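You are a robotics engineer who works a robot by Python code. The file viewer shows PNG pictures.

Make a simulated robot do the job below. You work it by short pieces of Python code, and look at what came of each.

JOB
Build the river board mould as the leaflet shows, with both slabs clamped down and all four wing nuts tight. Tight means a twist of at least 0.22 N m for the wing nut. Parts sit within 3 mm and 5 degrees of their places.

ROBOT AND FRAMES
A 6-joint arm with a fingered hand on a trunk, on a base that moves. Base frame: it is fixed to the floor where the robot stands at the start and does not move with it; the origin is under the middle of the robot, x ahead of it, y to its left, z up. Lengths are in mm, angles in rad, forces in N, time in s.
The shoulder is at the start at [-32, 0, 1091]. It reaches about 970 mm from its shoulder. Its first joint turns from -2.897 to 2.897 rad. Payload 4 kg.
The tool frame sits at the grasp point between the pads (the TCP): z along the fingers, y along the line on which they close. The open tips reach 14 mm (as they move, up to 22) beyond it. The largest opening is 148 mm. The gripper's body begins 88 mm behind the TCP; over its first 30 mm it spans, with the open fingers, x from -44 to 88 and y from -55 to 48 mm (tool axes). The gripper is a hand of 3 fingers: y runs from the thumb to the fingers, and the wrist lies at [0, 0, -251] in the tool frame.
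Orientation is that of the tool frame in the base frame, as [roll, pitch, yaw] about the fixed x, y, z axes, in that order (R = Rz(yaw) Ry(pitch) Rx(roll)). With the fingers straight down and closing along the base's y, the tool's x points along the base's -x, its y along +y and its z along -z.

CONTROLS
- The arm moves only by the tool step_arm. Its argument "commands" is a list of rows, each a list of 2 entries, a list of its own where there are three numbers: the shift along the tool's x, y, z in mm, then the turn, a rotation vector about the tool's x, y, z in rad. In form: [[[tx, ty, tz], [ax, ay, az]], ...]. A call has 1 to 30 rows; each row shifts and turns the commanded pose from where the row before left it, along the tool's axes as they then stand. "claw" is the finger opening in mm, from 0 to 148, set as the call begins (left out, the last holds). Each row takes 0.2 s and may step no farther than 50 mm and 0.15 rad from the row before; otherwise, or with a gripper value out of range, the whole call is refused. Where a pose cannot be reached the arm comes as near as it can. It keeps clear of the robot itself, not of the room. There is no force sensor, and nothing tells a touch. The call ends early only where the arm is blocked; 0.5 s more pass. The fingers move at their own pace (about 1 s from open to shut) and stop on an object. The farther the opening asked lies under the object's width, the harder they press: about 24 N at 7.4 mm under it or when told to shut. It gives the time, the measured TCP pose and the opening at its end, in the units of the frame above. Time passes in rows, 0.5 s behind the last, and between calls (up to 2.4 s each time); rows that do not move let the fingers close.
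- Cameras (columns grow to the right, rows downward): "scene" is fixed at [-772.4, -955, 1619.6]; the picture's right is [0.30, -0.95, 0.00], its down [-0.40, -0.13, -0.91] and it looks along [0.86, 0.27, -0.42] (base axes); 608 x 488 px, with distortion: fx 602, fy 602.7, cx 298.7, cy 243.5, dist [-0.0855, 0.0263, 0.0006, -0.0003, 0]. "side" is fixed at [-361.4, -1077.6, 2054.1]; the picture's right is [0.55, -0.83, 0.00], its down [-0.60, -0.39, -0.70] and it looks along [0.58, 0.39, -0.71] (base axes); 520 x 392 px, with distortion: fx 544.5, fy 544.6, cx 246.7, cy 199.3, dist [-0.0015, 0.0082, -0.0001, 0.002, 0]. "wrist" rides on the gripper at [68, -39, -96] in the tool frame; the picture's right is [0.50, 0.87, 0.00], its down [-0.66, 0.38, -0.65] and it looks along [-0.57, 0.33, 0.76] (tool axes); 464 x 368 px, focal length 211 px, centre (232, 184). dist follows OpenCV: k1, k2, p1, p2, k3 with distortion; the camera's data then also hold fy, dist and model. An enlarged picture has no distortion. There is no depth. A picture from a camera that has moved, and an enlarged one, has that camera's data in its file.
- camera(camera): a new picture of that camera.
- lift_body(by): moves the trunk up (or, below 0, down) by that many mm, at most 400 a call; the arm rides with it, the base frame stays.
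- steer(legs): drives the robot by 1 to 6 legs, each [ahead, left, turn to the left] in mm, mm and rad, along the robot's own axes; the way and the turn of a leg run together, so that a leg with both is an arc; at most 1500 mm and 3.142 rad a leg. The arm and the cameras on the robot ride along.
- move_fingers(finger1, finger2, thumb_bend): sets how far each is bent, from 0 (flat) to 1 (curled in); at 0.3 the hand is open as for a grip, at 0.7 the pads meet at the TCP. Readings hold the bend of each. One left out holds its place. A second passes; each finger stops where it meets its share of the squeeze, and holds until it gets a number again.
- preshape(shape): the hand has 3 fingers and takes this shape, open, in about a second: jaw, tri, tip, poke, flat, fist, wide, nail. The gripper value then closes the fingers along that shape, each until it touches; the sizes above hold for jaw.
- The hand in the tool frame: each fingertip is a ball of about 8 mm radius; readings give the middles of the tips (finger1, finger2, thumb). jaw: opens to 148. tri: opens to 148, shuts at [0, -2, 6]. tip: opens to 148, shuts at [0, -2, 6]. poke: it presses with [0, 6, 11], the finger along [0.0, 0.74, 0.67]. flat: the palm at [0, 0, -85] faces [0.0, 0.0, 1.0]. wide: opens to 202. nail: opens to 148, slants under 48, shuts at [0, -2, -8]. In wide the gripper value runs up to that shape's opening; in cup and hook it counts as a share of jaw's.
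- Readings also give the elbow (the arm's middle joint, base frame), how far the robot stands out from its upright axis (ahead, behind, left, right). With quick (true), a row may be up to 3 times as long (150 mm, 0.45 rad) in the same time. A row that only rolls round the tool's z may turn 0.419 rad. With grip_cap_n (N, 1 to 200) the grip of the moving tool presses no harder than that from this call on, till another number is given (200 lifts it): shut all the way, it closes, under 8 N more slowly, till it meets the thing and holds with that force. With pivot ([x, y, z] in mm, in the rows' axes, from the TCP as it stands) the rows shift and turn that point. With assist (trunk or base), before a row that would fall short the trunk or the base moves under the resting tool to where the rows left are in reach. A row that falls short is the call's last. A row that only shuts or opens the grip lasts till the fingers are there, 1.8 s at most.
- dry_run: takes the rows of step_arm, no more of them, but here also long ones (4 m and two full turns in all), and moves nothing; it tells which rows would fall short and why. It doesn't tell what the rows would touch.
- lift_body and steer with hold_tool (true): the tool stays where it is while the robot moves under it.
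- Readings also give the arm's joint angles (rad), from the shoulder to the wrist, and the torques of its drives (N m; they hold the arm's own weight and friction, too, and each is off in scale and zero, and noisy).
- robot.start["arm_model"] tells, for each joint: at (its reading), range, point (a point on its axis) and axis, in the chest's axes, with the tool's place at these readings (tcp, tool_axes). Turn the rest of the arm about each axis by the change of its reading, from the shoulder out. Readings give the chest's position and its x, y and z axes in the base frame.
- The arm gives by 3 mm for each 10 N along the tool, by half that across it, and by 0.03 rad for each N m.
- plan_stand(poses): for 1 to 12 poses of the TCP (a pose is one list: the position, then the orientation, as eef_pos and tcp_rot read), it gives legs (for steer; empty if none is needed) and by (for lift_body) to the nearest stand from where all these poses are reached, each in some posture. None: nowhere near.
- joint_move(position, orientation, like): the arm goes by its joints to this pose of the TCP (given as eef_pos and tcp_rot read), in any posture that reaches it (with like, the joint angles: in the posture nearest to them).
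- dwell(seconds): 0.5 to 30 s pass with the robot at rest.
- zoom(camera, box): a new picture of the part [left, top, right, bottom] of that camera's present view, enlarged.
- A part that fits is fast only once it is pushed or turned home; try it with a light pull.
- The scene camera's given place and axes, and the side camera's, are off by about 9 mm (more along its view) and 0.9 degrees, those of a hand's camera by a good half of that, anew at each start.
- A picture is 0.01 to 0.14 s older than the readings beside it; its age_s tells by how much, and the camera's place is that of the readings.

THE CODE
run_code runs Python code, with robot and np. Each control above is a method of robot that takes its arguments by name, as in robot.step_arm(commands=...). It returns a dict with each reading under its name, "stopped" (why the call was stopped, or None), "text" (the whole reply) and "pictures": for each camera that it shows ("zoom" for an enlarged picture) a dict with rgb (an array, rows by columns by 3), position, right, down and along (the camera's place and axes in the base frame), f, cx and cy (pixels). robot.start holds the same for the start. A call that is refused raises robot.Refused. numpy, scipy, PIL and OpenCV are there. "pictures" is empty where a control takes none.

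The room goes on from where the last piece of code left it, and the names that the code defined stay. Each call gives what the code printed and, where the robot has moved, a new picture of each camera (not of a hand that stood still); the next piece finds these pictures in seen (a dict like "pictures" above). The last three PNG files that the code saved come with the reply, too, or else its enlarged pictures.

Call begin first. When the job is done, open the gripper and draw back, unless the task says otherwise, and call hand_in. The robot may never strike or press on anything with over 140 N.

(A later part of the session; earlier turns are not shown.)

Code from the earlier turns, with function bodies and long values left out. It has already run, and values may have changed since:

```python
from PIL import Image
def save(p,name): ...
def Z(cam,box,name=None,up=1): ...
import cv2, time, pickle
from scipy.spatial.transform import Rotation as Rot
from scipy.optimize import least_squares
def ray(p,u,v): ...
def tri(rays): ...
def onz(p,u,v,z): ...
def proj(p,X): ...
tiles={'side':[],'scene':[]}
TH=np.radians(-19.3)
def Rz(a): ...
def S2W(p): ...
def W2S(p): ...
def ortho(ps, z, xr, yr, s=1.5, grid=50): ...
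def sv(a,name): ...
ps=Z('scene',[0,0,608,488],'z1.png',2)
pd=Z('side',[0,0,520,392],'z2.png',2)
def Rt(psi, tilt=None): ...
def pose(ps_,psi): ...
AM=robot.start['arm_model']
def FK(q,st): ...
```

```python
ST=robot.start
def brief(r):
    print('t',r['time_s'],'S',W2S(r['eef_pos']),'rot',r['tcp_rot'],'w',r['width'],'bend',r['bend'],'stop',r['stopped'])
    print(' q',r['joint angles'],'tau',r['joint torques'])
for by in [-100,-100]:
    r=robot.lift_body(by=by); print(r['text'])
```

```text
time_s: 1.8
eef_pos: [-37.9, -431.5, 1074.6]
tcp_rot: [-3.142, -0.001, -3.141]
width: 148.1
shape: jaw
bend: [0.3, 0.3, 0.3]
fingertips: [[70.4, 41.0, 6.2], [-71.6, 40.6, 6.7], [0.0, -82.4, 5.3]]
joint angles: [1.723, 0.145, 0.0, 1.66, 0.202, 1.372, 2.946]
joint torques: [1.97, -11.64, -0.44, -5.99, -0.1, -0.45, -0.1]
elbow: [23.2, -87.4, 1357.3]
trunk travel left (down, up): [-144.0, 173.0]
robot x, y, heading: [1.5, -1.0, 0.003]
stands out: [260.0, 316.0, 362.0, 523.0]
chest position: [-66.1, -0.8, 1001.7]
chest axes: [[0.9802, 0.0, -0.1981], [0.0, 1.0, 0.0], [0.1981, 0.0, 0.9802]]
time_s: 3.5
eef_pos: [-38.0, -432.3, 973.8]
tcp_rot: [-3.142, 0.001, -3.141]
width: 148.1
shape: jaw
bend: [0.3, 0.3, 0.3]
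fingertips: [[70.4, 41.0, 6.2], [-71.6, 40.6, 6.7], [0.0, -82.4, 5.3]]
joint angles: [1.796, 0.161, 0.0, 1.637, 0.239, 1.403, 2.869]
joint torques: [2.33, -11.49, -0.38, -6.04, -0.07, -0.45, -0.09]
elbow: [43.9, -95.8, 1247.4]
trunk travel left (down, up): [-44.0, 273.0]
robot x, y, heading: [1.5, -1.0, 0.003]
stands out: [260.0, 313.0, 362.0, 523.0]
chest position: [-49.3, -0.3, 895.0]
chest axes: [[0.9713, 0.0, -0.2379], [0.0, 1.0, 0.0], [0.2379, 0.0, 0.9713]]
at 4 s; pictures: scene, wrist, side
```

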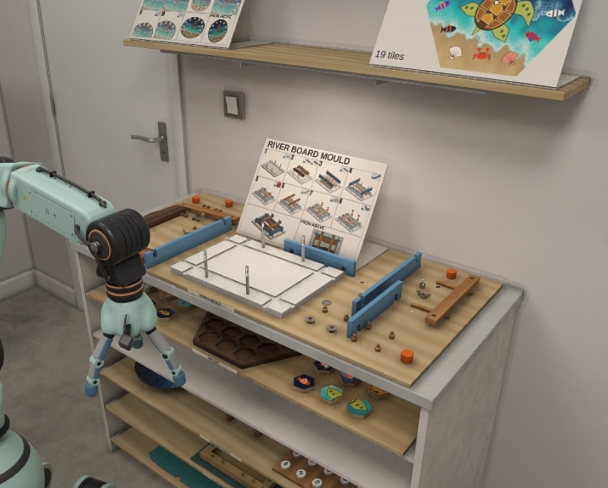

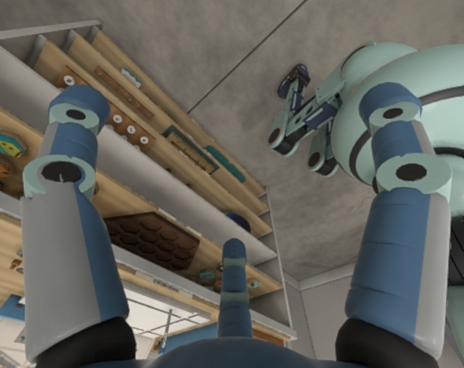

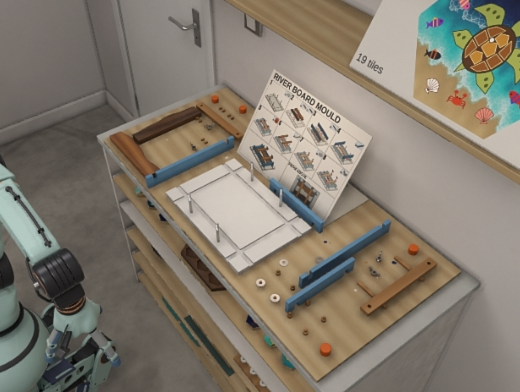

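```python
r=robot.lift_body(by=200); brief(r)
Z0=[[0,0,0],[0,0,0]]
def handpic():
    a=Z('scene',[50,170,200,300])['rgb']; b=robot.camera(camera='wrist')['pictures']['wrist']['rgb']
    return np.hstack([cv2.resize(a,(460,368)),b])
ims=[]
for shape in ['jaw','nail','tip']:
    r=robot.preshape(shape=shape); print(shape,r['width'],r['bend'],r['fingertips'])
    for w in [100,60,40,25,12,0]:
        r=robot.step_arm(commands=[Z0]*3,claw=w); print('  ',w,r['width'],r['bend'],r['fingertips'],r['time_s'])
        if w in(25,): ims.append(handpic())
sv(np.vstack(ims),'h.png')
```

```text
t 6.5 S [-554.6  -202.91 1173.6 ] rot [-3.142, -0.001, -3.141] w 148.1 bend [0.3, 0.3, 0.3] stop None
 q [1.707, 0.14, 0.0, 1.642, 0.162, 1.384, 2.972] tau [2.19, -11.65, -0.34, -6.32, 0.05, -0.29, -0.14]
jaw 148.1 [0.3, 0.3, 0.3] [[70.4, 41.0, 6.2], [-71.6, 40.6, 6.7], [0.0, -82.4, 5.3]]
   100 98.8 [0.43, 0.43, 0.44] [[50.3, 29.1, 6.0], [-50.0, 29.5, 5.8], [0.1, -58.1, 5.3]] 9.7
   60 59.4 [0.54, 0.54, 0.54] [[32.8, 18.6, 6.5], [-33.3, 18.0, 5.9], [0.3, -37.2, 5.5]] 11.3
   40 40.9 [0.59, 0.59, 0.59] [[24.1, 14.0, 6.1], [-24.5, 14.0, 6.0], [-0.3, -27.8, 5.7]] 12.8
   25 25.9 [0.64, 0.64, 0.63] [[17.4, 9.9, 4.7], [-17.3, 9.7, 4.2], [-0.4, -19.8, 6.3]] 13.9
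   12 12.6 [0.69, 0.69, 0.66] [[10.6, 5.8, 4.9], [-9.6, 5.6, 3.9], [0.7, -13.4, 5.8]] 15.2
   0 0.3 [0.71, 0.71, 0.7] [[4.9, 3.4, 6.0], [-5.1, 2.0, 5.5], [-0.1, -5.9, 6.2]] 16.4
nail 139.7 [0.33, 0.33, 0.32] [[65.1, 37.9, 8.9], [-65.2, 38.2, 9.2], [0.0, -75.4, 8.2]]
   100 100.0 [0.43, 0.43, 0.44] [[51.1, 28.7, 5.8], [-49.8, 29.8, 5.6], [-0.8, -59.0, 5.6]] 19.1
   60 58.7 [0.56, 0.56, 0.46] [[32.3, 18.6, -1.3], [-31.0, 19.5, -1.1], [0.2, -37.9, -1.1]] 20.8
   40 40.3 [0.63, 0.63, 0.53] [[24.7, 14.0, -7.9], [-23.9, 13.7, -8.3], [0.1, -29.1, -8.5]] 22.6
   25 24.0 [0.69, 0.69, 0.57] [[17.1, 9.1, -8.0], [-16.3, 10.5, -7.5], [0.1, -19.9, -8.6]] 24.1
   12 10.5 [0.72, 0.72, 0.6] [[12.0, 5.8, -7.9], [-12.1, 5.6, -8.5], [0.8, -12.6, -8.4]] 25.4
   0 0.0 [0.75, 0.75, 0.65] [[5.4, 2.0, -8.3], [-4.4, 2.8, -7.7], [0.0, -5.6, -8.7]] 26.6
tip 140.8 [0.35, 0.34, 0.32] [[63.1, 36.5, 8.9], [-63.4, 37.3, 9.0], [0.7, -76.5, 6.8]]
   100 97.5 [0.43, 0.43, 0.44] [[50.3, 29.7, 6.9], [-49.6, 29.3, 5.5], [-0.3, -58.4, 5.8]] 29.8
   60 58.5 [0.54, 0.54, 0.54] [[32.0, 19.1, 5.7], [-32.5, 19.5, 5.9], [0.3, -37.9, 6.6]] 31.4
   40 40.0 [0.6, 0.6, 0.59] [[24.2, 14.0, 4.4], [-24.0, 12.5, 4.9], [-0.3, -26.3, 6.3]] 32.7
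   25 23.5 [0.64, 0.64, 0.64] [[16.8, 9.0, 6.0], [-17.5, 9.3, 5.7], [0.0, -19.2, 5.5]] 34.1
   12 12.2 [0.7, 0.71, 0.67] [[8.7, 3.5, 3.2], [-8.1, 4.2, 3.0], [0.5, -9.6, 4.0]] 35.5
   0 0.0 [0.7, 0.71, 0.7] [[5.3, 3.7, 6.2], [-4.7, 3.8, 6.3], [0.6, -5.5, 5.5]] 36.8
at 37 s; pictures: scene, wrist, side, h.png
```

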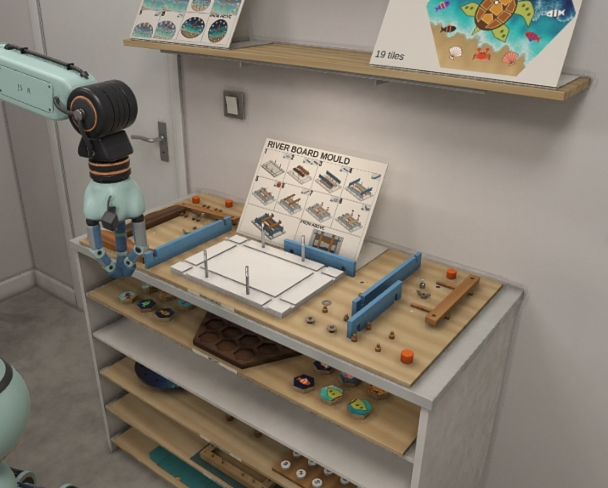

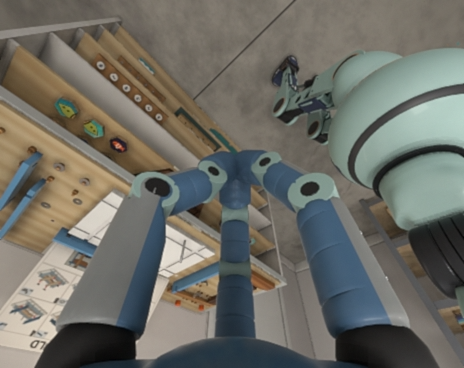

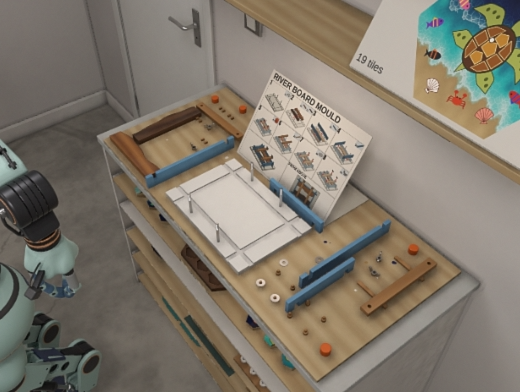

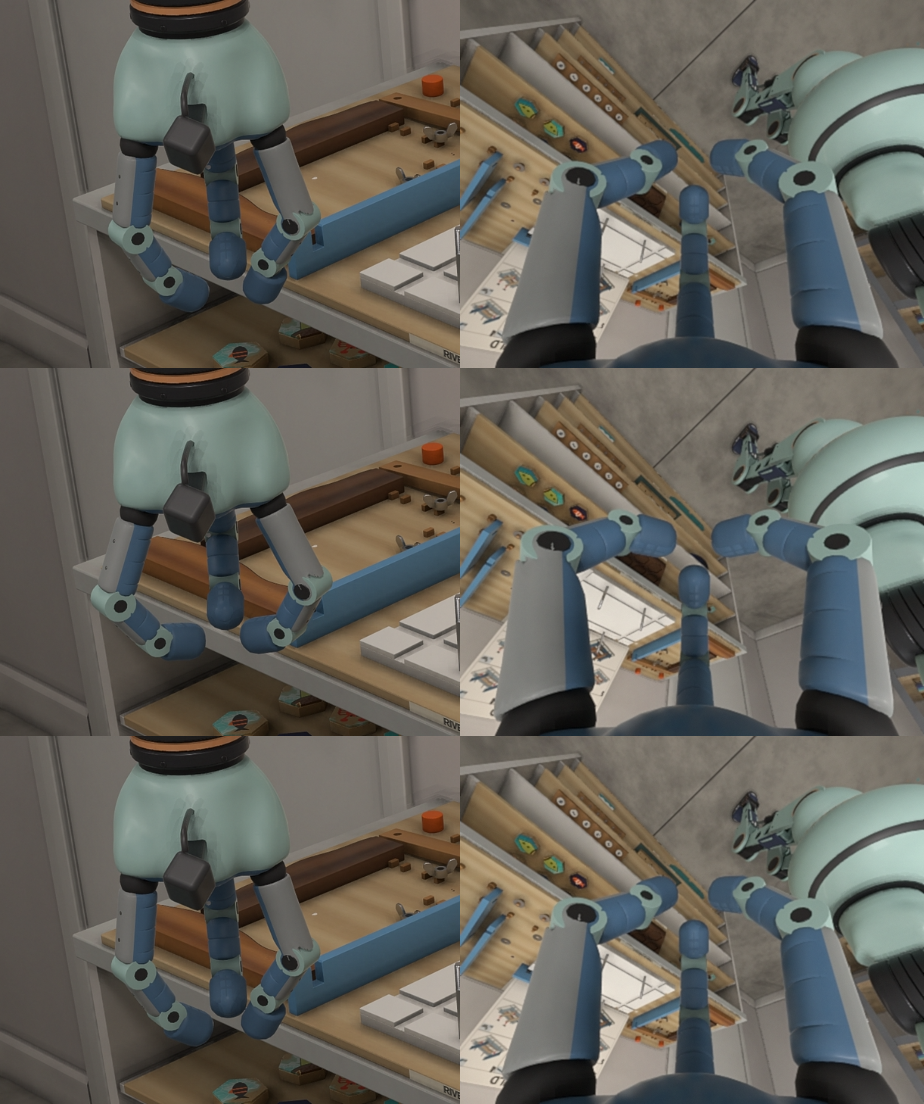

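```python
r=robot.preshape(shape='jaw')
ims=[]
for w in [60,20]:
    r=robot.step_arm(commands=[Z0]*4,claw=w); print('  ',w,r['width'],r['bend'],r['fingertips'],r['time_s'])
    a=Z('scene',[72,215,162,287])['rgb']; b=Z('wrist',[130,110,330,268])['rgb']
    ims.append(np.hstack([a,cv2.resize(b,(613,486))]))
sv(np.vstack(ims),'h.png')
```

```text
60 59.7 [0.54, 0.54, 0.54] [[32.3, 18.6, 5.5], [-31.6, 18.9, 6.0], [-0.3, -37.9, 5.8]] 40.3
   20 20.9 [0.65, 0.65, 0.64] [[15.0, 7.2, 5.5], [-15.4, 9.0, 6.0], [0.4, -18.3, 5.6]] 42.1
at 42 s; pictures: scene, wrist, side, h.png
```

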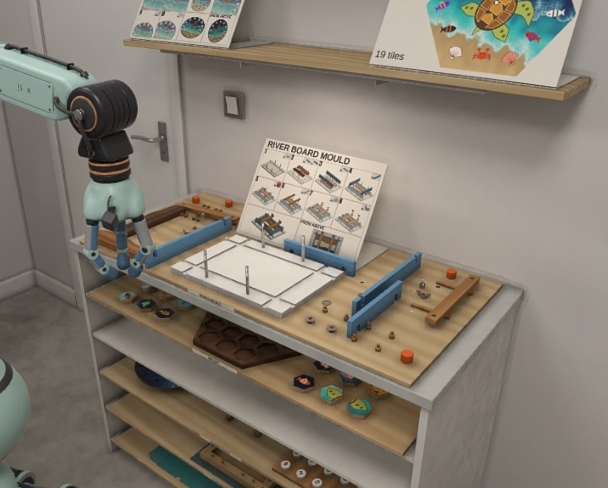

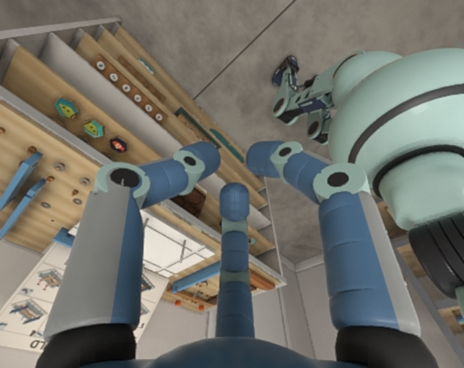

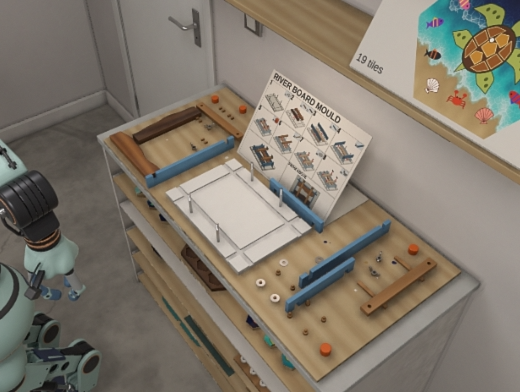

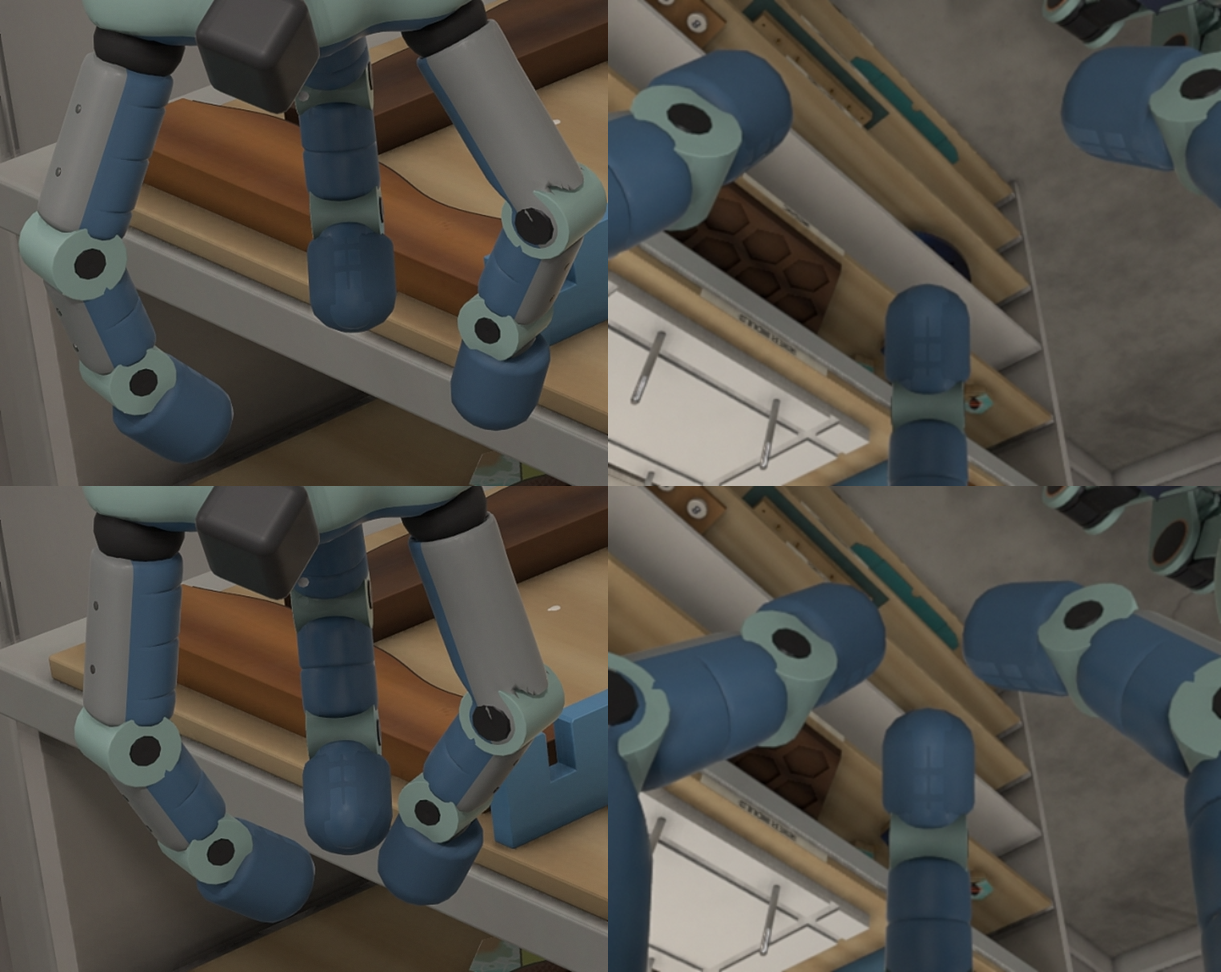

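```python
class G: pass
g=G()
def meas(r=None):
    r=r or g.st
    return np.array(r['eef_pos'],float),Rot.from_euler('xyz',r['tcp_rot']).as_matrix()
def upd(r,reset=False):
    g.st=r
    if reset: g.p,g.R=meas(r)
    return r
def psi_of(R):
    y=R[:,1]; return (np.degrees(np.arctan2(y[1],y[0])-TH)+180)%360-180
def show(r=None):
    r=r or g.st; p,R=meas(r)
    print('t',r['time_s'],'S',W2S(p),'psi %.1f'%psi_of(R),'tilt',np.degrees((R[:,2]@Rz(TH))[:2]),'dcmd',(p-g.p)@Rz(TH),'w',r['width'],'stop',r['stopped'])
    print('   q',r['joint angles'],'tau',r['joint torques'],'tips',r['fingertips'])
def base():
    b=g.st['robot x, y, heading']; s=W2S([b[0],b[1],0]); return np.array([s[0],s[1],np.degrees(b[2]-TH)])
def drive(xs,ys,hd=0,**kw):
    b=g.st['robot x, y, heading']; t=S2W([xs,ys,0]); d=Rz(b[2]).T@(t-np.array([b[0],b[1],0]))
    dh=(np.radians(hd)+TH-b[2]+np.pi)%(2*np.pi)-np.pi
    legs=[]
    if abs(dh)>0.01:
        legs=[[0,0,float(dh)]]; d=Rz(dh).T@d
    if np.hypot(d[0],d[1])>2: legs.append([float(d[0]),float(d[1]),0])
    r=robot.steer(legs=legs,**kw); upd(r,True); print('base',base(),r['stopped'],r['stands out'])
    return r
r=robot.step_arm(commands=[Z0]*2,claw=148); upd(r,True)
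drive(-560,0,0); drive(-490,0,0); show()
```

```text
base [-564.93    1.15   -0.3 ] None [260.0, 297.0, 362.0, 523.0]
base [-485.93   -2.66   -0.41] None [260.0, 297.0, 362.0, 523.0]
t 49.2 S [-531.8  -433.21 1173.  ] psi 89.7 tilt [-0.12 -0.09] dcmd [0. 0. 0.] w 148.1 stop None
   q [1.707, 0.14, 0.0, 1.642, 0.162, 1.384, 2.972] tau [1.98, -12.24, -0.32, -6.33, 0.07, -0.33, -0.17] tips [[70.6, 41.1, 5.6], [-71.7, 40.8, 6.4], [0.3, -82.5, 5.6]]
at 49 s; pictures: scene, wrist, side
```

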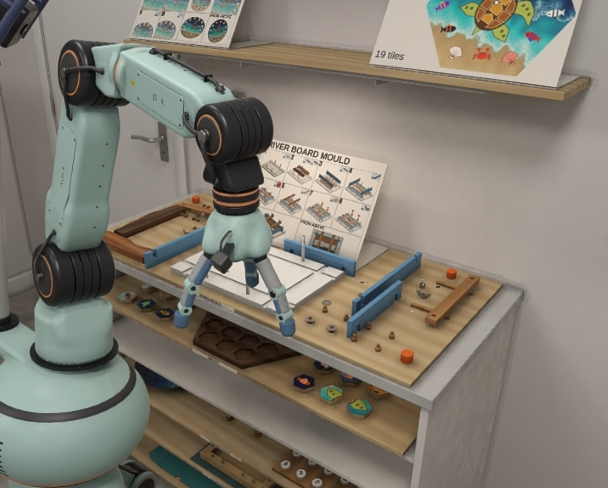

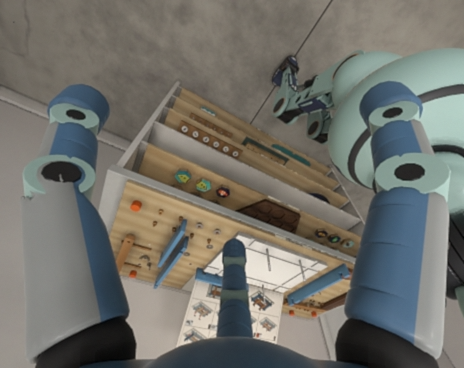

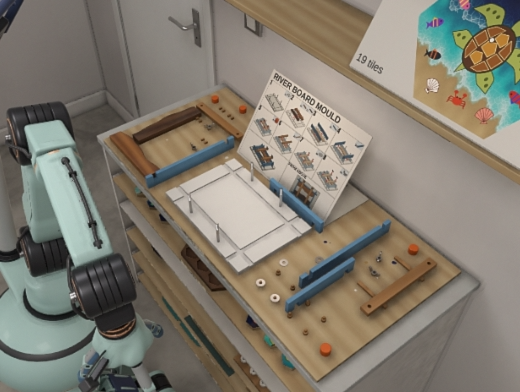

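```python
def Rfull(psi,tilt=(0,0)):
    # tilt: deg, the direction (shelf x,y) in which the fingers point away from straight down
    t=np.radians(np.array(tilt,float)); ax=Rz(TH)@np.array([t[1],-t[0],0])
    return Rot.from_rotvec(ax).as_matrix()@Rt(psi)
def decomp(R,near):
    z=R[:,2]@Rz(TH); h=np.hypot(z[0],z[1]); a=np.arctan2(h,-z[2])
    tilt=np.degrees(a)*z[:2]/h if h>1e-9 else np.zeros(2)
    t=np.radians(tilt); ax=Rz(TH)@np.array([t[1],-t[0],0])
    ps_=psi_of(Rot.from_rotvec(-ax).as_matrix()@R)
    return near+(ps_-near+180)%360-180,tilt
def psi_near():
    sh=W2S(g.st['chest position']); p=W2S(g.p); az=np.degrees(np.arctan2(p[1]-sh[1],p[0]-sh[0]))
    return az-8-np.degrees(g.st['joint angles'][6])
def cur():
    ps_,t=decomp(g.R,psi_near()); return W2S(g.p),ps_,t
QL=np.array(AM['range'])
def IK(p,R,q0,st=None):
    st=st or g.st; idx=[0,1,3,4,5,6]
    def f(x):
        q=np.zeros(7);q[idx]=x;pp,RR=FK(q,st)
        return np.r_[pp-p,300*Rot.from_matrix(RR@R.T).as_rotvec()]
    x0=np.clip(np.array(q0)[idx],QL[idx,0]+1e-3,QL[idx,1]-1e-3)
    s=least_squares(f,x0,bounds=(QL[idx,0],QL[idx,1]),max_nfev=60); q=np.zeros(7);q[idx]=s.x
    return q,np.linalg.norm(s.fun)
def rows_for(poses):
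    rows=[];p,R=g.p,g.R
    for p2,R2 in poses:
        rows.append([[float(v) for v in R.T@(p2-p)],[float(v) for v in Rot.from_matrix(R.T@R2).as_rotvec()]]);p,R=p2,R2
    return rows
class Stop(Exception): pass
def run(poses,**kw):
    r=None
    for i in range(0,len(poses),30):
        ch=poses[i:i+30]; r=robot.step_arm(commands=rows_for(ch),**kw); kw.pop('claw',None)
        g.p,g.R=ch[-1]; upd(r)
        if r['stopped']:
            print('STOPPED:',r['stopped']); show(); upd(r,True); raise Stop(r['stopped'])
    return r
def path(p=None,psi=None,tilt=None,v=35,w=7.5,frm=None):
    p0,s0,t0=frm or cur()
    p1=p0.copy() if p is None else np.array([a if b is None else b for a,b in zip(p0,p)],float)
    s1=s0 if psi is None else psi; t1=t0 if tilt is None else np.array(tilt,float)
    n=int(max(1,np.ceil(np.linalg.norm(p1-p0)/v),np.ceil(np.hypot(s1-s0,np.linalg.norm(t1-t0))/w)))
    return [(S2W(p0+(p1-p0)*k/n),Rfull(s0+(s1-s0)*k/n,t0+(t1-t0)*k/n)) for k in range(1,n+1)]
def check(poses):
    q=np.array(g.st['joint angles']); 
    for k in list(range(2,len(poses)-1,3))+[len(poses)-1]:
        q,e=IK(*poses[k],q)
        if e>4: raise Stop('IK fails at %s err %.1f q %s'%(W2S(poses[k][0]),e,q))
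    return q
def go(p=None,psi=None,tilt=None,v=35,w=7.5,hold=0,chk=True,**kw):
    P=path(p,psi,tilt,v,w)
    if chk: check(P)
    return run(P+[P[-1]]*hold,**kw)
def rel(dx=0,dy=0,dz=0,dpsi=0,**kw):
    p,s,t=cur(); return go(p+np.array([dx,dy,dz]),s+dpsi,**kw)
def grip(w,n=3,**kw): return run([(g.p,g.R)]*n,claw=w,**kw)
print(cur())
go([-230,-330,1120],-180,(0,0)); show()
go([-100,0,1050],-60,(0,0)); show(); print(cur())
```

```text
(array([-531.8 , -433.21, 1173.  ]), np.float64(-270.3290218905039), array([-0.12, -0.09]))
t 52.3 S [-228.02 -329.16 1122.5 ] psi 179.9 tilt [0.21 0.06] dcmd [1.98 0.84 2.5 ] w 148.1 stop None
   q [0.923, 0.072, 0.0, 1.737, 0.14, 1.239, 2.175] tau [0.86, -12.71, -0.41, -6.56, -0.02, -0.3, -0.11] tips [[70.6, 41.1, 5.6], [-71.7, 40.8, 6.4], [0.3, -82.5, 5.6]]
t 56.1 S [-100.66    1.52 1053.2 ] psi -60.0 tilt [-0.07  0.13] dcmd [-0.66  1.52  3.2 ] w 148.1 stop None
   q [-0.016, 0.026, 0.0, 1.927, -0.002, 1.028, 1.056] tau [0.44, -13.5, -0.32, -5.6, 0.1, -0.42, -0.17] tips [[70.6, 41.1, 5.6], [-71.7, 40.8, 6.4], [0.3, -82.5, 5.6]]
(array([-100.,   -0., 1050.]), np.float64(-59.999999999999986), array([0., 0.]))
at 56 s; pictures: scene, wrist, side
```

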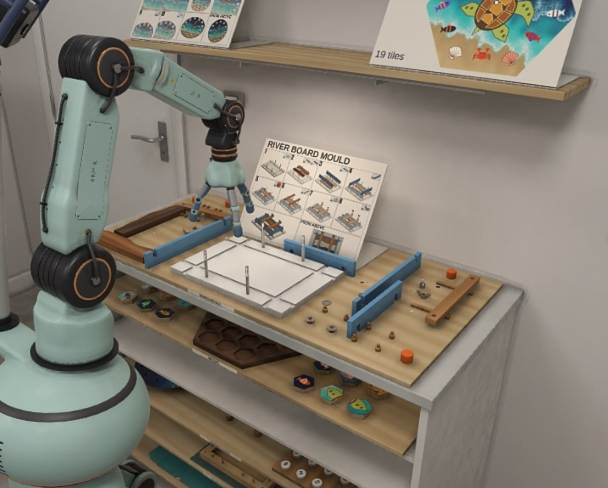

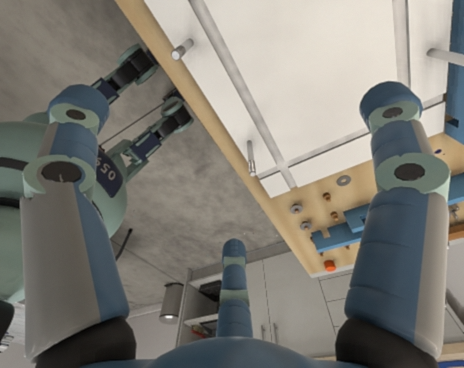

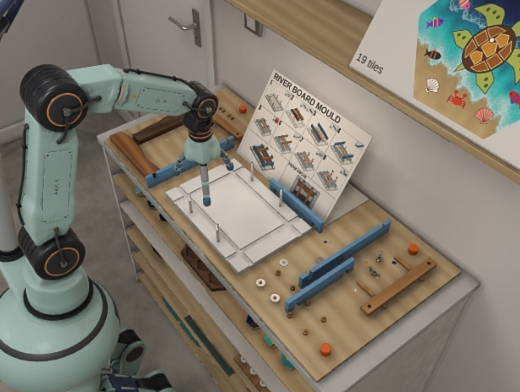

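```python
def mosaic(cam='wrist',k=3,box=None):
    W,H={'wrist':(464,368),'side':(520,392),'scene':(608,488)}[cam]
    l,t,r_,b=box or (0,0,W,H)
    tw,th=W/k,H/k; out=np.zeros((int(round((b-t)*k)),int(round((r_-l)*k)),3),np.uint8)
    P0={'wrist':(211.3,232,184),'side':(544.5,246.7,199.3),'scene':(602,298.7,243.5)}[cam]
    f,cx,cy=P0[0]*k,(P0[1]-l)*k,(P0[2]-t)*k
    nx=int(np.ceil((r_-l)/(tw-2)-0.02)); ny=int(np.ceil((b-t)/(th-2)-0.02))
    if not box: nx=ny=k
    for x in (np.linspace(l,r_-tw,nx) if nx>1 else [min(max(0,(l+r_-tw)/2),W-tw)]):
        for y in (np.linspace(t,b-th,ny) if ny>1 else [min(max(0,(t+b-th)/2),H-th)]):
            p=Z(cam,[max(0,np.floor(x)),max(0,np.floor(y)),min(W,np.ceil(x+tw)),min(H,np.ceil(y+th))])
            s=f/p['f']; M=np.array([[s,0,cx-s*p['cx']+0.5*s-0.5],[0,s,cy-s*p['cy']+0.5*s-0.5]])
            im=cv2.warpAffine(np.ascontiguousarray(p['rgb']).astype(np.uint8),M,out.shape[1::-1],flags=cv2.INTER_CUBIC,borderMode=cv2.BORDER_REPLICATE)
            m=cv2.warpAffine(np.full(p['rgb'].shape[:2],255,np.uint8),M,out.shape[1::-1],flags=cv2.INTER_NEAREST)>0
            out[m]=im[m]
    d={k_:np.array(p[k_],float) for k_ in('position','right','down','along')}
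    d.update(rgb=out,f=f,cx=cx,cy=cy,cam=cam,tp=meas()[0],tR=meas()[1]); return d
views=[]
t0=time.time()
for p_,s_,t_ in [([0,0,1010],0,(0,0)),([20,60,1020],30,(0,0)),([30,0,1010],60,(0,0)),([20,-70,1020],100,(0,0)),([0,-40,1010],140,(0,0))]:
    go(p_,s_,t_,hold=3); show(); views.append(mosaic())
print(time.time()-t0)
sv(views[2]['rgb'],'v.png')
v=views[2]; print(v['tR'].T@(v['position']-v['tp']),v['tR'].T@v['right'],v['tR'].T@v['down'],v['tR'].T@v['along'])
```

```text
t 58.4 S [   1.72   -0.67 1011.2 ] psi 0.2 tilt [-0.21  0.06] dcmd [ 1.72 -0.67  1.2 ] w 148.1 stop None
   q [-0.01, 0.318, 0.0, 1.62, -0.002, 1.044, 0.002] tau [-0.08, -18.96, -0.38, -5.54, 0.0, -0.38, -0.09] tips [[70.6, 41.1, 5.6], [-71.7, 40.8, 6.4], [0.3, -82.5, 5.6]]
t 59.9 S [  20.97   60.85 1023.4 ] psi 30.1 tilt [ 0.14 -0.05] dcmd [0.97 0.85 3.4 ] w 148.1 stop None
   q [-0.127, 0.363, 0.0, 1.511, -0.023, 1.107, -0.394] tau [0.11, -19.73, -0.3, -5.77, 0.07, -0.38, -0.1] tips [[70.6, 41.1, 5.6], [-71.7, 40.8, 6.4], [0.3, -82.5, 5.6]]
t 61.4 S [  31.69    0.29 1011.8 ] psi 60.1 tilt [ 0.32 -0.01] dcmd [1.69 0.29 1.8 ] w 148.1 stop None
   q [-0.009, 0.391, 0.0, 1.496, -0.002, 1.089, -1.047] tau [-0.39, -20.12, -0.38, -5.87, -0.08, -0.33, -0.1] tips [[70.6, 41.1, 5.6], [-71.7, 40.8, 6.4], [0.3, -82.5, 5.6]]
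t 63.3 S [  20.9   -71.19 1021.8 ] psi 99.8 tilt [ 0.25 -0.11] dcmd [ 0.9  -1.19  1.8 ] w 148.1 stop None
   q [0.127, 0.367, 0.0, 1.51, 0.021, 1.103, -1.887] tau [0.04, -19.34, -0.44, -5.98, -0.12, -0.33, -0.1] tips [[70.6, 41.1, 5.6], [-71.7, 40.8, 6.4], [0.3, -82.5, 5.6]]
t 65.2 S [   0.16  -39.78 1011.5 ] psi 140.0 tilt [ 0.44 -0.07] dcmd [0.16 0.22 1.5 ] w 148.1 stop None
   q [0.073, 0.316, 0.0, 1.623, 0.014, 1.037, -2.529] tau [0.29, -18.23, -0.4, -6.1, 0.0, -0.31, -0.08] tips [[70.6, 41.1, 5.6], [-71.7, 40.8, 6.4], [0.3, -82.5, 5.6]]
49.313225984573364
[ 65.29 -38.74 -97.23] [ 0.5   0.87 -0.  ] [-0.66  0.38 -0.65] [-0.57  0.33  0.76]
at 65 s; pictures: scene, wrist, side, v.png
```

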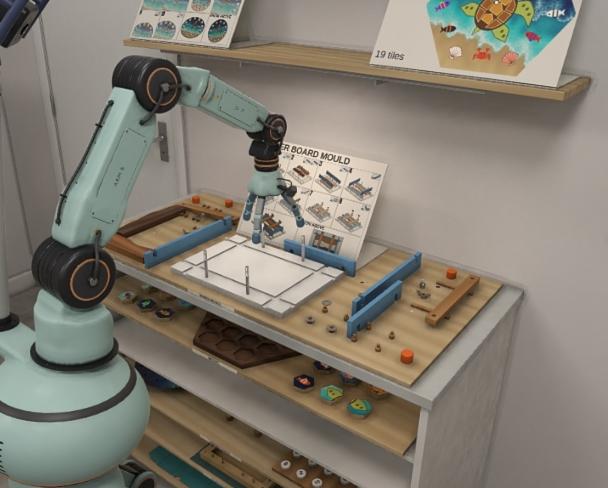

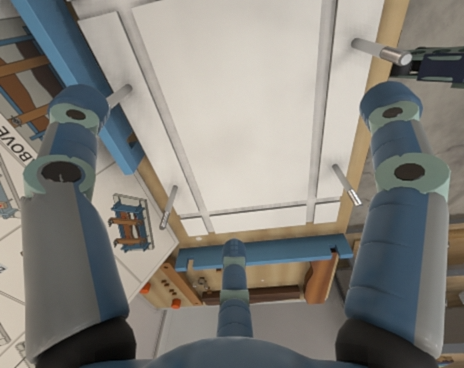

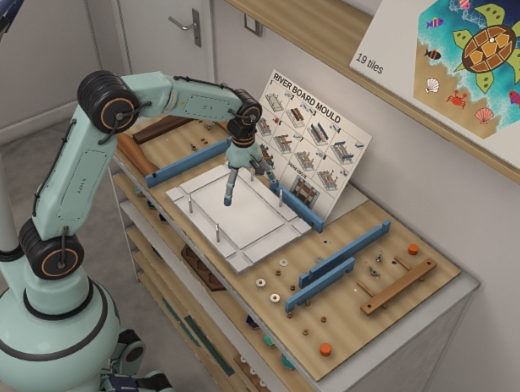

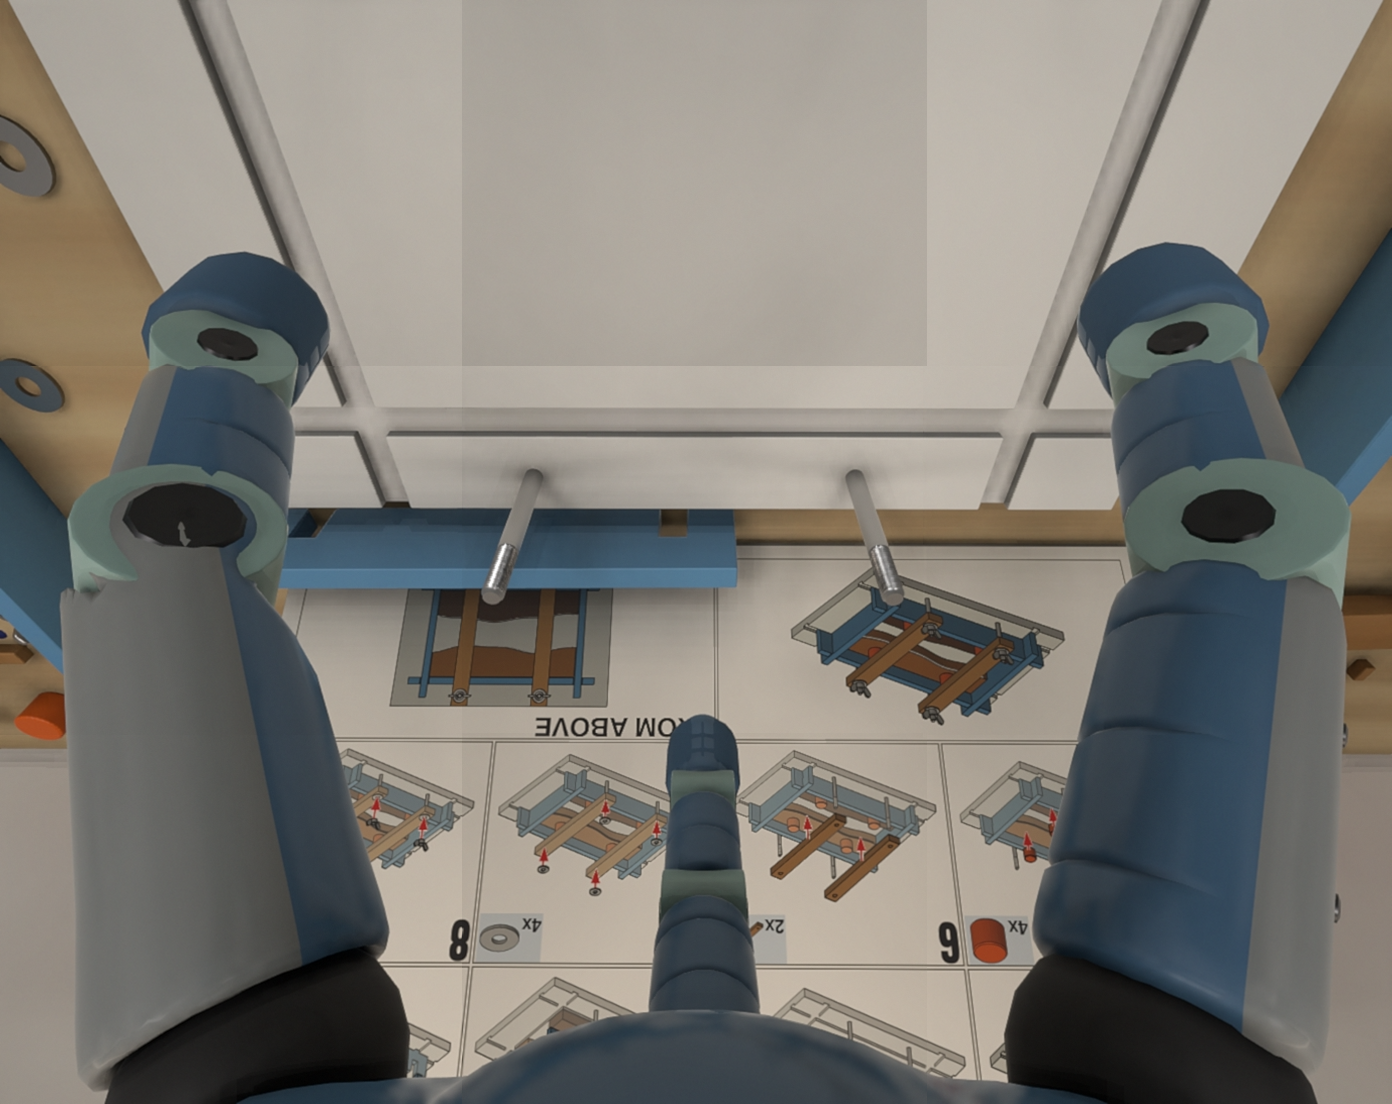

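```python
cmds=[([0,0,1010],0,(0,0)),([20,60,1020],30,(0,0)),([30,0,1010],60,(0,0)),([20,-70,1020],100,(0,0)),([0,-40,1010],140,(0,0))]
more=[([40,0,1020],60,(25,0)),([20,30,1020],60,(0,22)),([20,-30,1020],70,(0,-22)),([-20,0,1010],50,(-15,0)),([-80,80,1020],20,(15,0)),([-80,-80,1020],90,(15,0)),([-100,0,1010],60,(0,0))]
for p_,s_,t_ in more:
    go(p_,s_,t_,hold=3); views.append(mosaic())
cmds+=more
for v,c in zip(views,cmds):
    Rc=Rfull(c[1],c[2]); pc=S2W(c[0])
    Rcam=np.array([v['right'],v['down'],v['along']]).T
    print(v['tR'].T@(v['position']-v['tp']),np.degrees(Rot.from_matrix(v['tR'].T@Rcam).as_rotvec()),'| cmd',Rc.T@(v['position']-pc),np.degrees(Rot.from_matrix(Rc.T@Rcam).as_rotvec()),(v['tp']-pc)@Rz(TH))
```

```text
[ 69.33 -39.73 -96.59] [-37.05 -21.26  57.38] | cmd [ 68.4  -37.94 -98.  ] [-36.87 -21.23  57.12] [ 1.72 -0.67  1.2 ]
[ 67.33 -38.5  -96.4 ] [-37.05 -21.31  57.36] | cmd [ 67.72 -37.49 -99.6 ] [-37.21 -21.34  57.27] [0.97 0.85 3.4 ]
[ 65.29 -38.74 -97.23] [-36.99 -21.29  57.32] | cmd [ 64.38 -38.03 -98.6 ] [-37.28 -21.43  57.17] [1.69 0.29 1.8 ]
[ 65.7  -37.96 -96.27] [-37.02 -21.17  57.25] | cmd [ 65.53 -38.82 -97.9 ] [-36.98 -21.51  57.32] [ 0.9  -1.19  1.8 ]
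[ 66.93 -40.65 -96.6 ] [-37.06 -21.37  57.41] | cmd [ 67.02 -40.05 -98.1 ] [-36.85 -21.74  57.21] [0.16 0.22 1.5 ]
[ 67.46 -38.42 -95.78] [-36.9  -21.22  57.31] | cmd [ 65.63 -37.91 -97.57] [-37.24 -21.38  57.23] [ 1.25 -0.39  3.1 ]
[ 67.15 -40.36 -94.12] [-37.04 -21.24  57.44] | cmd [ 66.31 -38.25 -97.38] [-37.38 -20.96  57.26] [2.05 0.82 4.1 ]
[ 66.63 -39.19 -97.04] [-36.89 -21.37  57.2 ] | cmd [ 65.2  -40.1  -98.73] [-37.42 -21.55  57.22] [ 1.86 -0.06  2.6 ]
[ 66.7  -37.66 -96.51] [-36.87 -21.3   57.49] | cmd [ 66.88 -38.22 -97.61] [-37.25 -21.42  57.61] [ 0.52 -0.36  1.5 ]
[ 67.48 -37.69 -96.09] [-36.89 -21.2   57.34] | cmd [ 68.61 -37.3  -97.78] [-36.97 -21.32  56.92] [-0.23  1.14  1.9 ]
[ 65.51 -41.98 -94.73] [-36.87 -21.12  57.35] | cmd [ 64.53 -40.58 -95.45] [-37.04 -21.26  57.36] [1.01 1.48 1.3 ]
[ 66.44 -37.91 -98.23] [-36.88 -21.45  57.39] | cmd [ 66.34 -37.8  -98.4 ] [-37.04 -21.33  57.08] [0.3  0.58 0.3 ]
at 80 s; pictures: scene, wrist, side, 249_zoom.png, 250_zoom.png, 251_zoom.png
```

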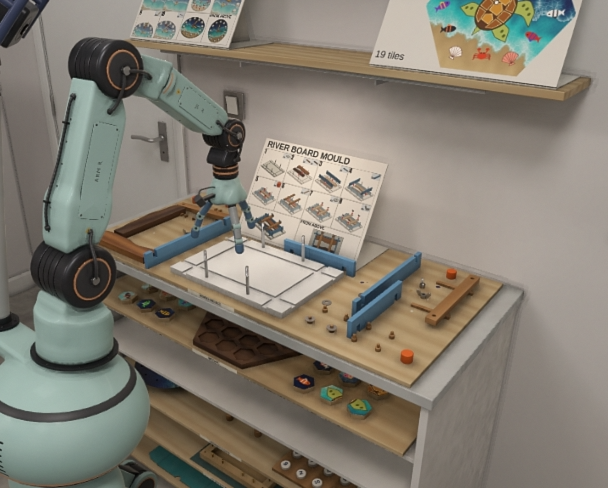

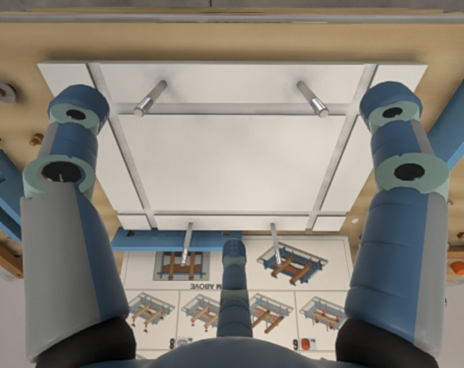

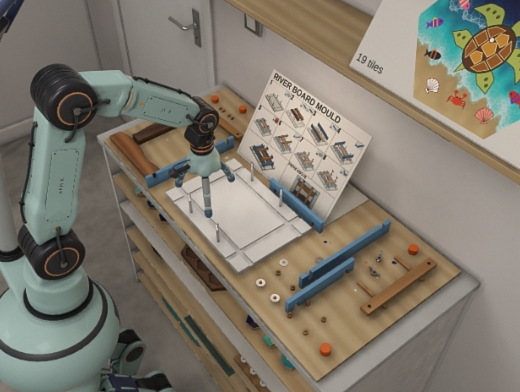

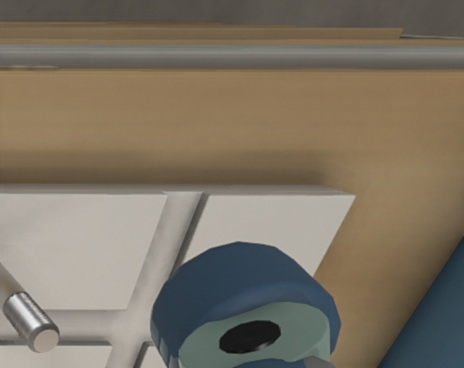

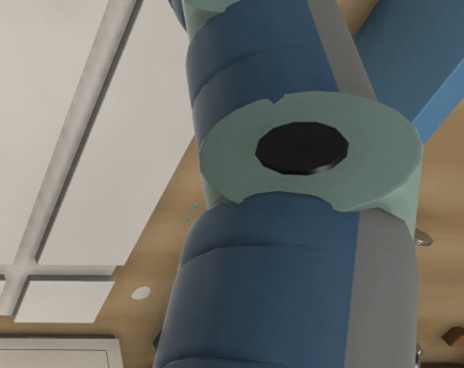

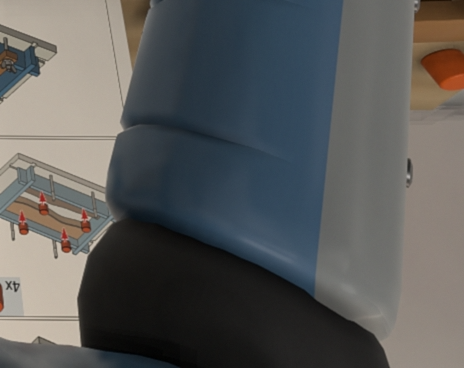

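```python
def blank(): Image.new('RGB',(4,4)).save('n.png')
# finger mask from the median/variance of the views
stack=np.array([cv2.GaussianBlur(v['rgb'],(0,0),2) for v in views]).astype(np.float32)
hsv=cv2.cvtColor(np.median(stack,0).astype(np.uint8),cv2.COLOR_RGB2HSV)
mask=np.zeros((1104,1392),np.uint8)
for poly in [[(135,330),(170,260),(240,240),(310,275),(340,335),(305,420),(300,620),(335,690),(398,940),(420,1075),(0,1104),(50,590),(60,490),(110,440)],
             [(1070,320),(1105,255),(1165,232),(1240,262),(1280,325),(1310,455),(1360,500),(1355,900),(1392,1104),(995,1085),(1030,900),(1095,620),(1115,520),(1100,410)],
             [(660,740),(700,705),(745,735),(770,1005),(900,1030),(1010,1104),(400,1104),(520,1030),(640,1005)]]:
    cv2.fillPoly(mask,[np.array(poly)],255)
FM=mask
# leaflet plane (shelf frame)
L0=np.array([177.,0,852]); Lu=np.array([0,-1.,0]); Lv=np.array([137.,0,274]); Lv/=np.linalg.norm(Lv)
def rect_leaf(p,s=2.5):
    a,b=np.meshgrid(np.arange(-230,230,1/s),np.arange(320,-10,-1/s)); P=S2W(L0+a[...,None]*Lu+b[...,None]*Lv)
    uv=(proj(p,P)-0.5).astype(np.float32); ok=(P-p['position'])@p['along']>10
    im=cv2.remap(cv2.cvtColor(p['rgb'],cv2.COLOR_RGB2GRAY),uv[...,0].copy(),uv[...,1].copy(),cv2.INTER_CUBIC)
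    mk=255-FM if p['cam']=='wrist' else np.full(p['rgb'].shape[:2],255,np.uint8)
    m=cv2.remap(mk,uv[...,0].copy(),uv[...,1].copy(),cv2.INTER_NEAREST)*ok
    return im,cv2.erode(m.astype(np.uint8),np.ones((9,9))),uv
def tiles2mos(T,cam,k=5):
    W,H={'side':(520,392),'scene':(608,488)}[cam]; P0={'side':(544.5,246.7,199.3),'scene':(602,298.7,243.5)}[cam]
    out=np.zeros((H*k,W*k,3),np.uint8); f,cx,cy=[a*k for a in P0]
    for p in T:
        s=f/p['f']; M=np.array([[s,0,cx-s*p['cx']+0.5*s-0.5],[0,s,cy-s*p['cy']+0.5*s-0.5]])
        im=cv2.warpAffine(np.ascontiguousarray(p['rgb']).astype(np.uint8),M,out.shape[1::-1],flags=cv2.INTER_CUBIC,borderMode=cv2.BORDER_REPLICATE)
        m=cv2.warpAffine(np.full(p['rgb'].shape[:2],255,np.uint8),M,out.shape[1::-1],flags=cv2.INTER_NEAREST)>0
        out[m]=im[m]
    d={k_:np.array(p[k_],float) for k_ in('position','right','down','along')}; d.update(rgb=out,f=f,cx=cx,cy=cy,cam=cam); return d
side0=tiles2mos(tiles['side'],'side'); scene0=tiles2mos(tiles['scene'],'scene')
allv=views+[side0,scene0]
RL=[rect_leaf(p) for p in allv]
ims=[cv2.resize(r[0]*(r[1]>0),None,fx=.3,fy=.3) for r in RL]+[np.zeros((248,345),np.uint8)]*2
sv(np.vstack([np.hstack(ims[i:i+4]) for i in (0,4,8,12)]),'v.png')
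```

```text
at 80 s; pictures: v.png
```

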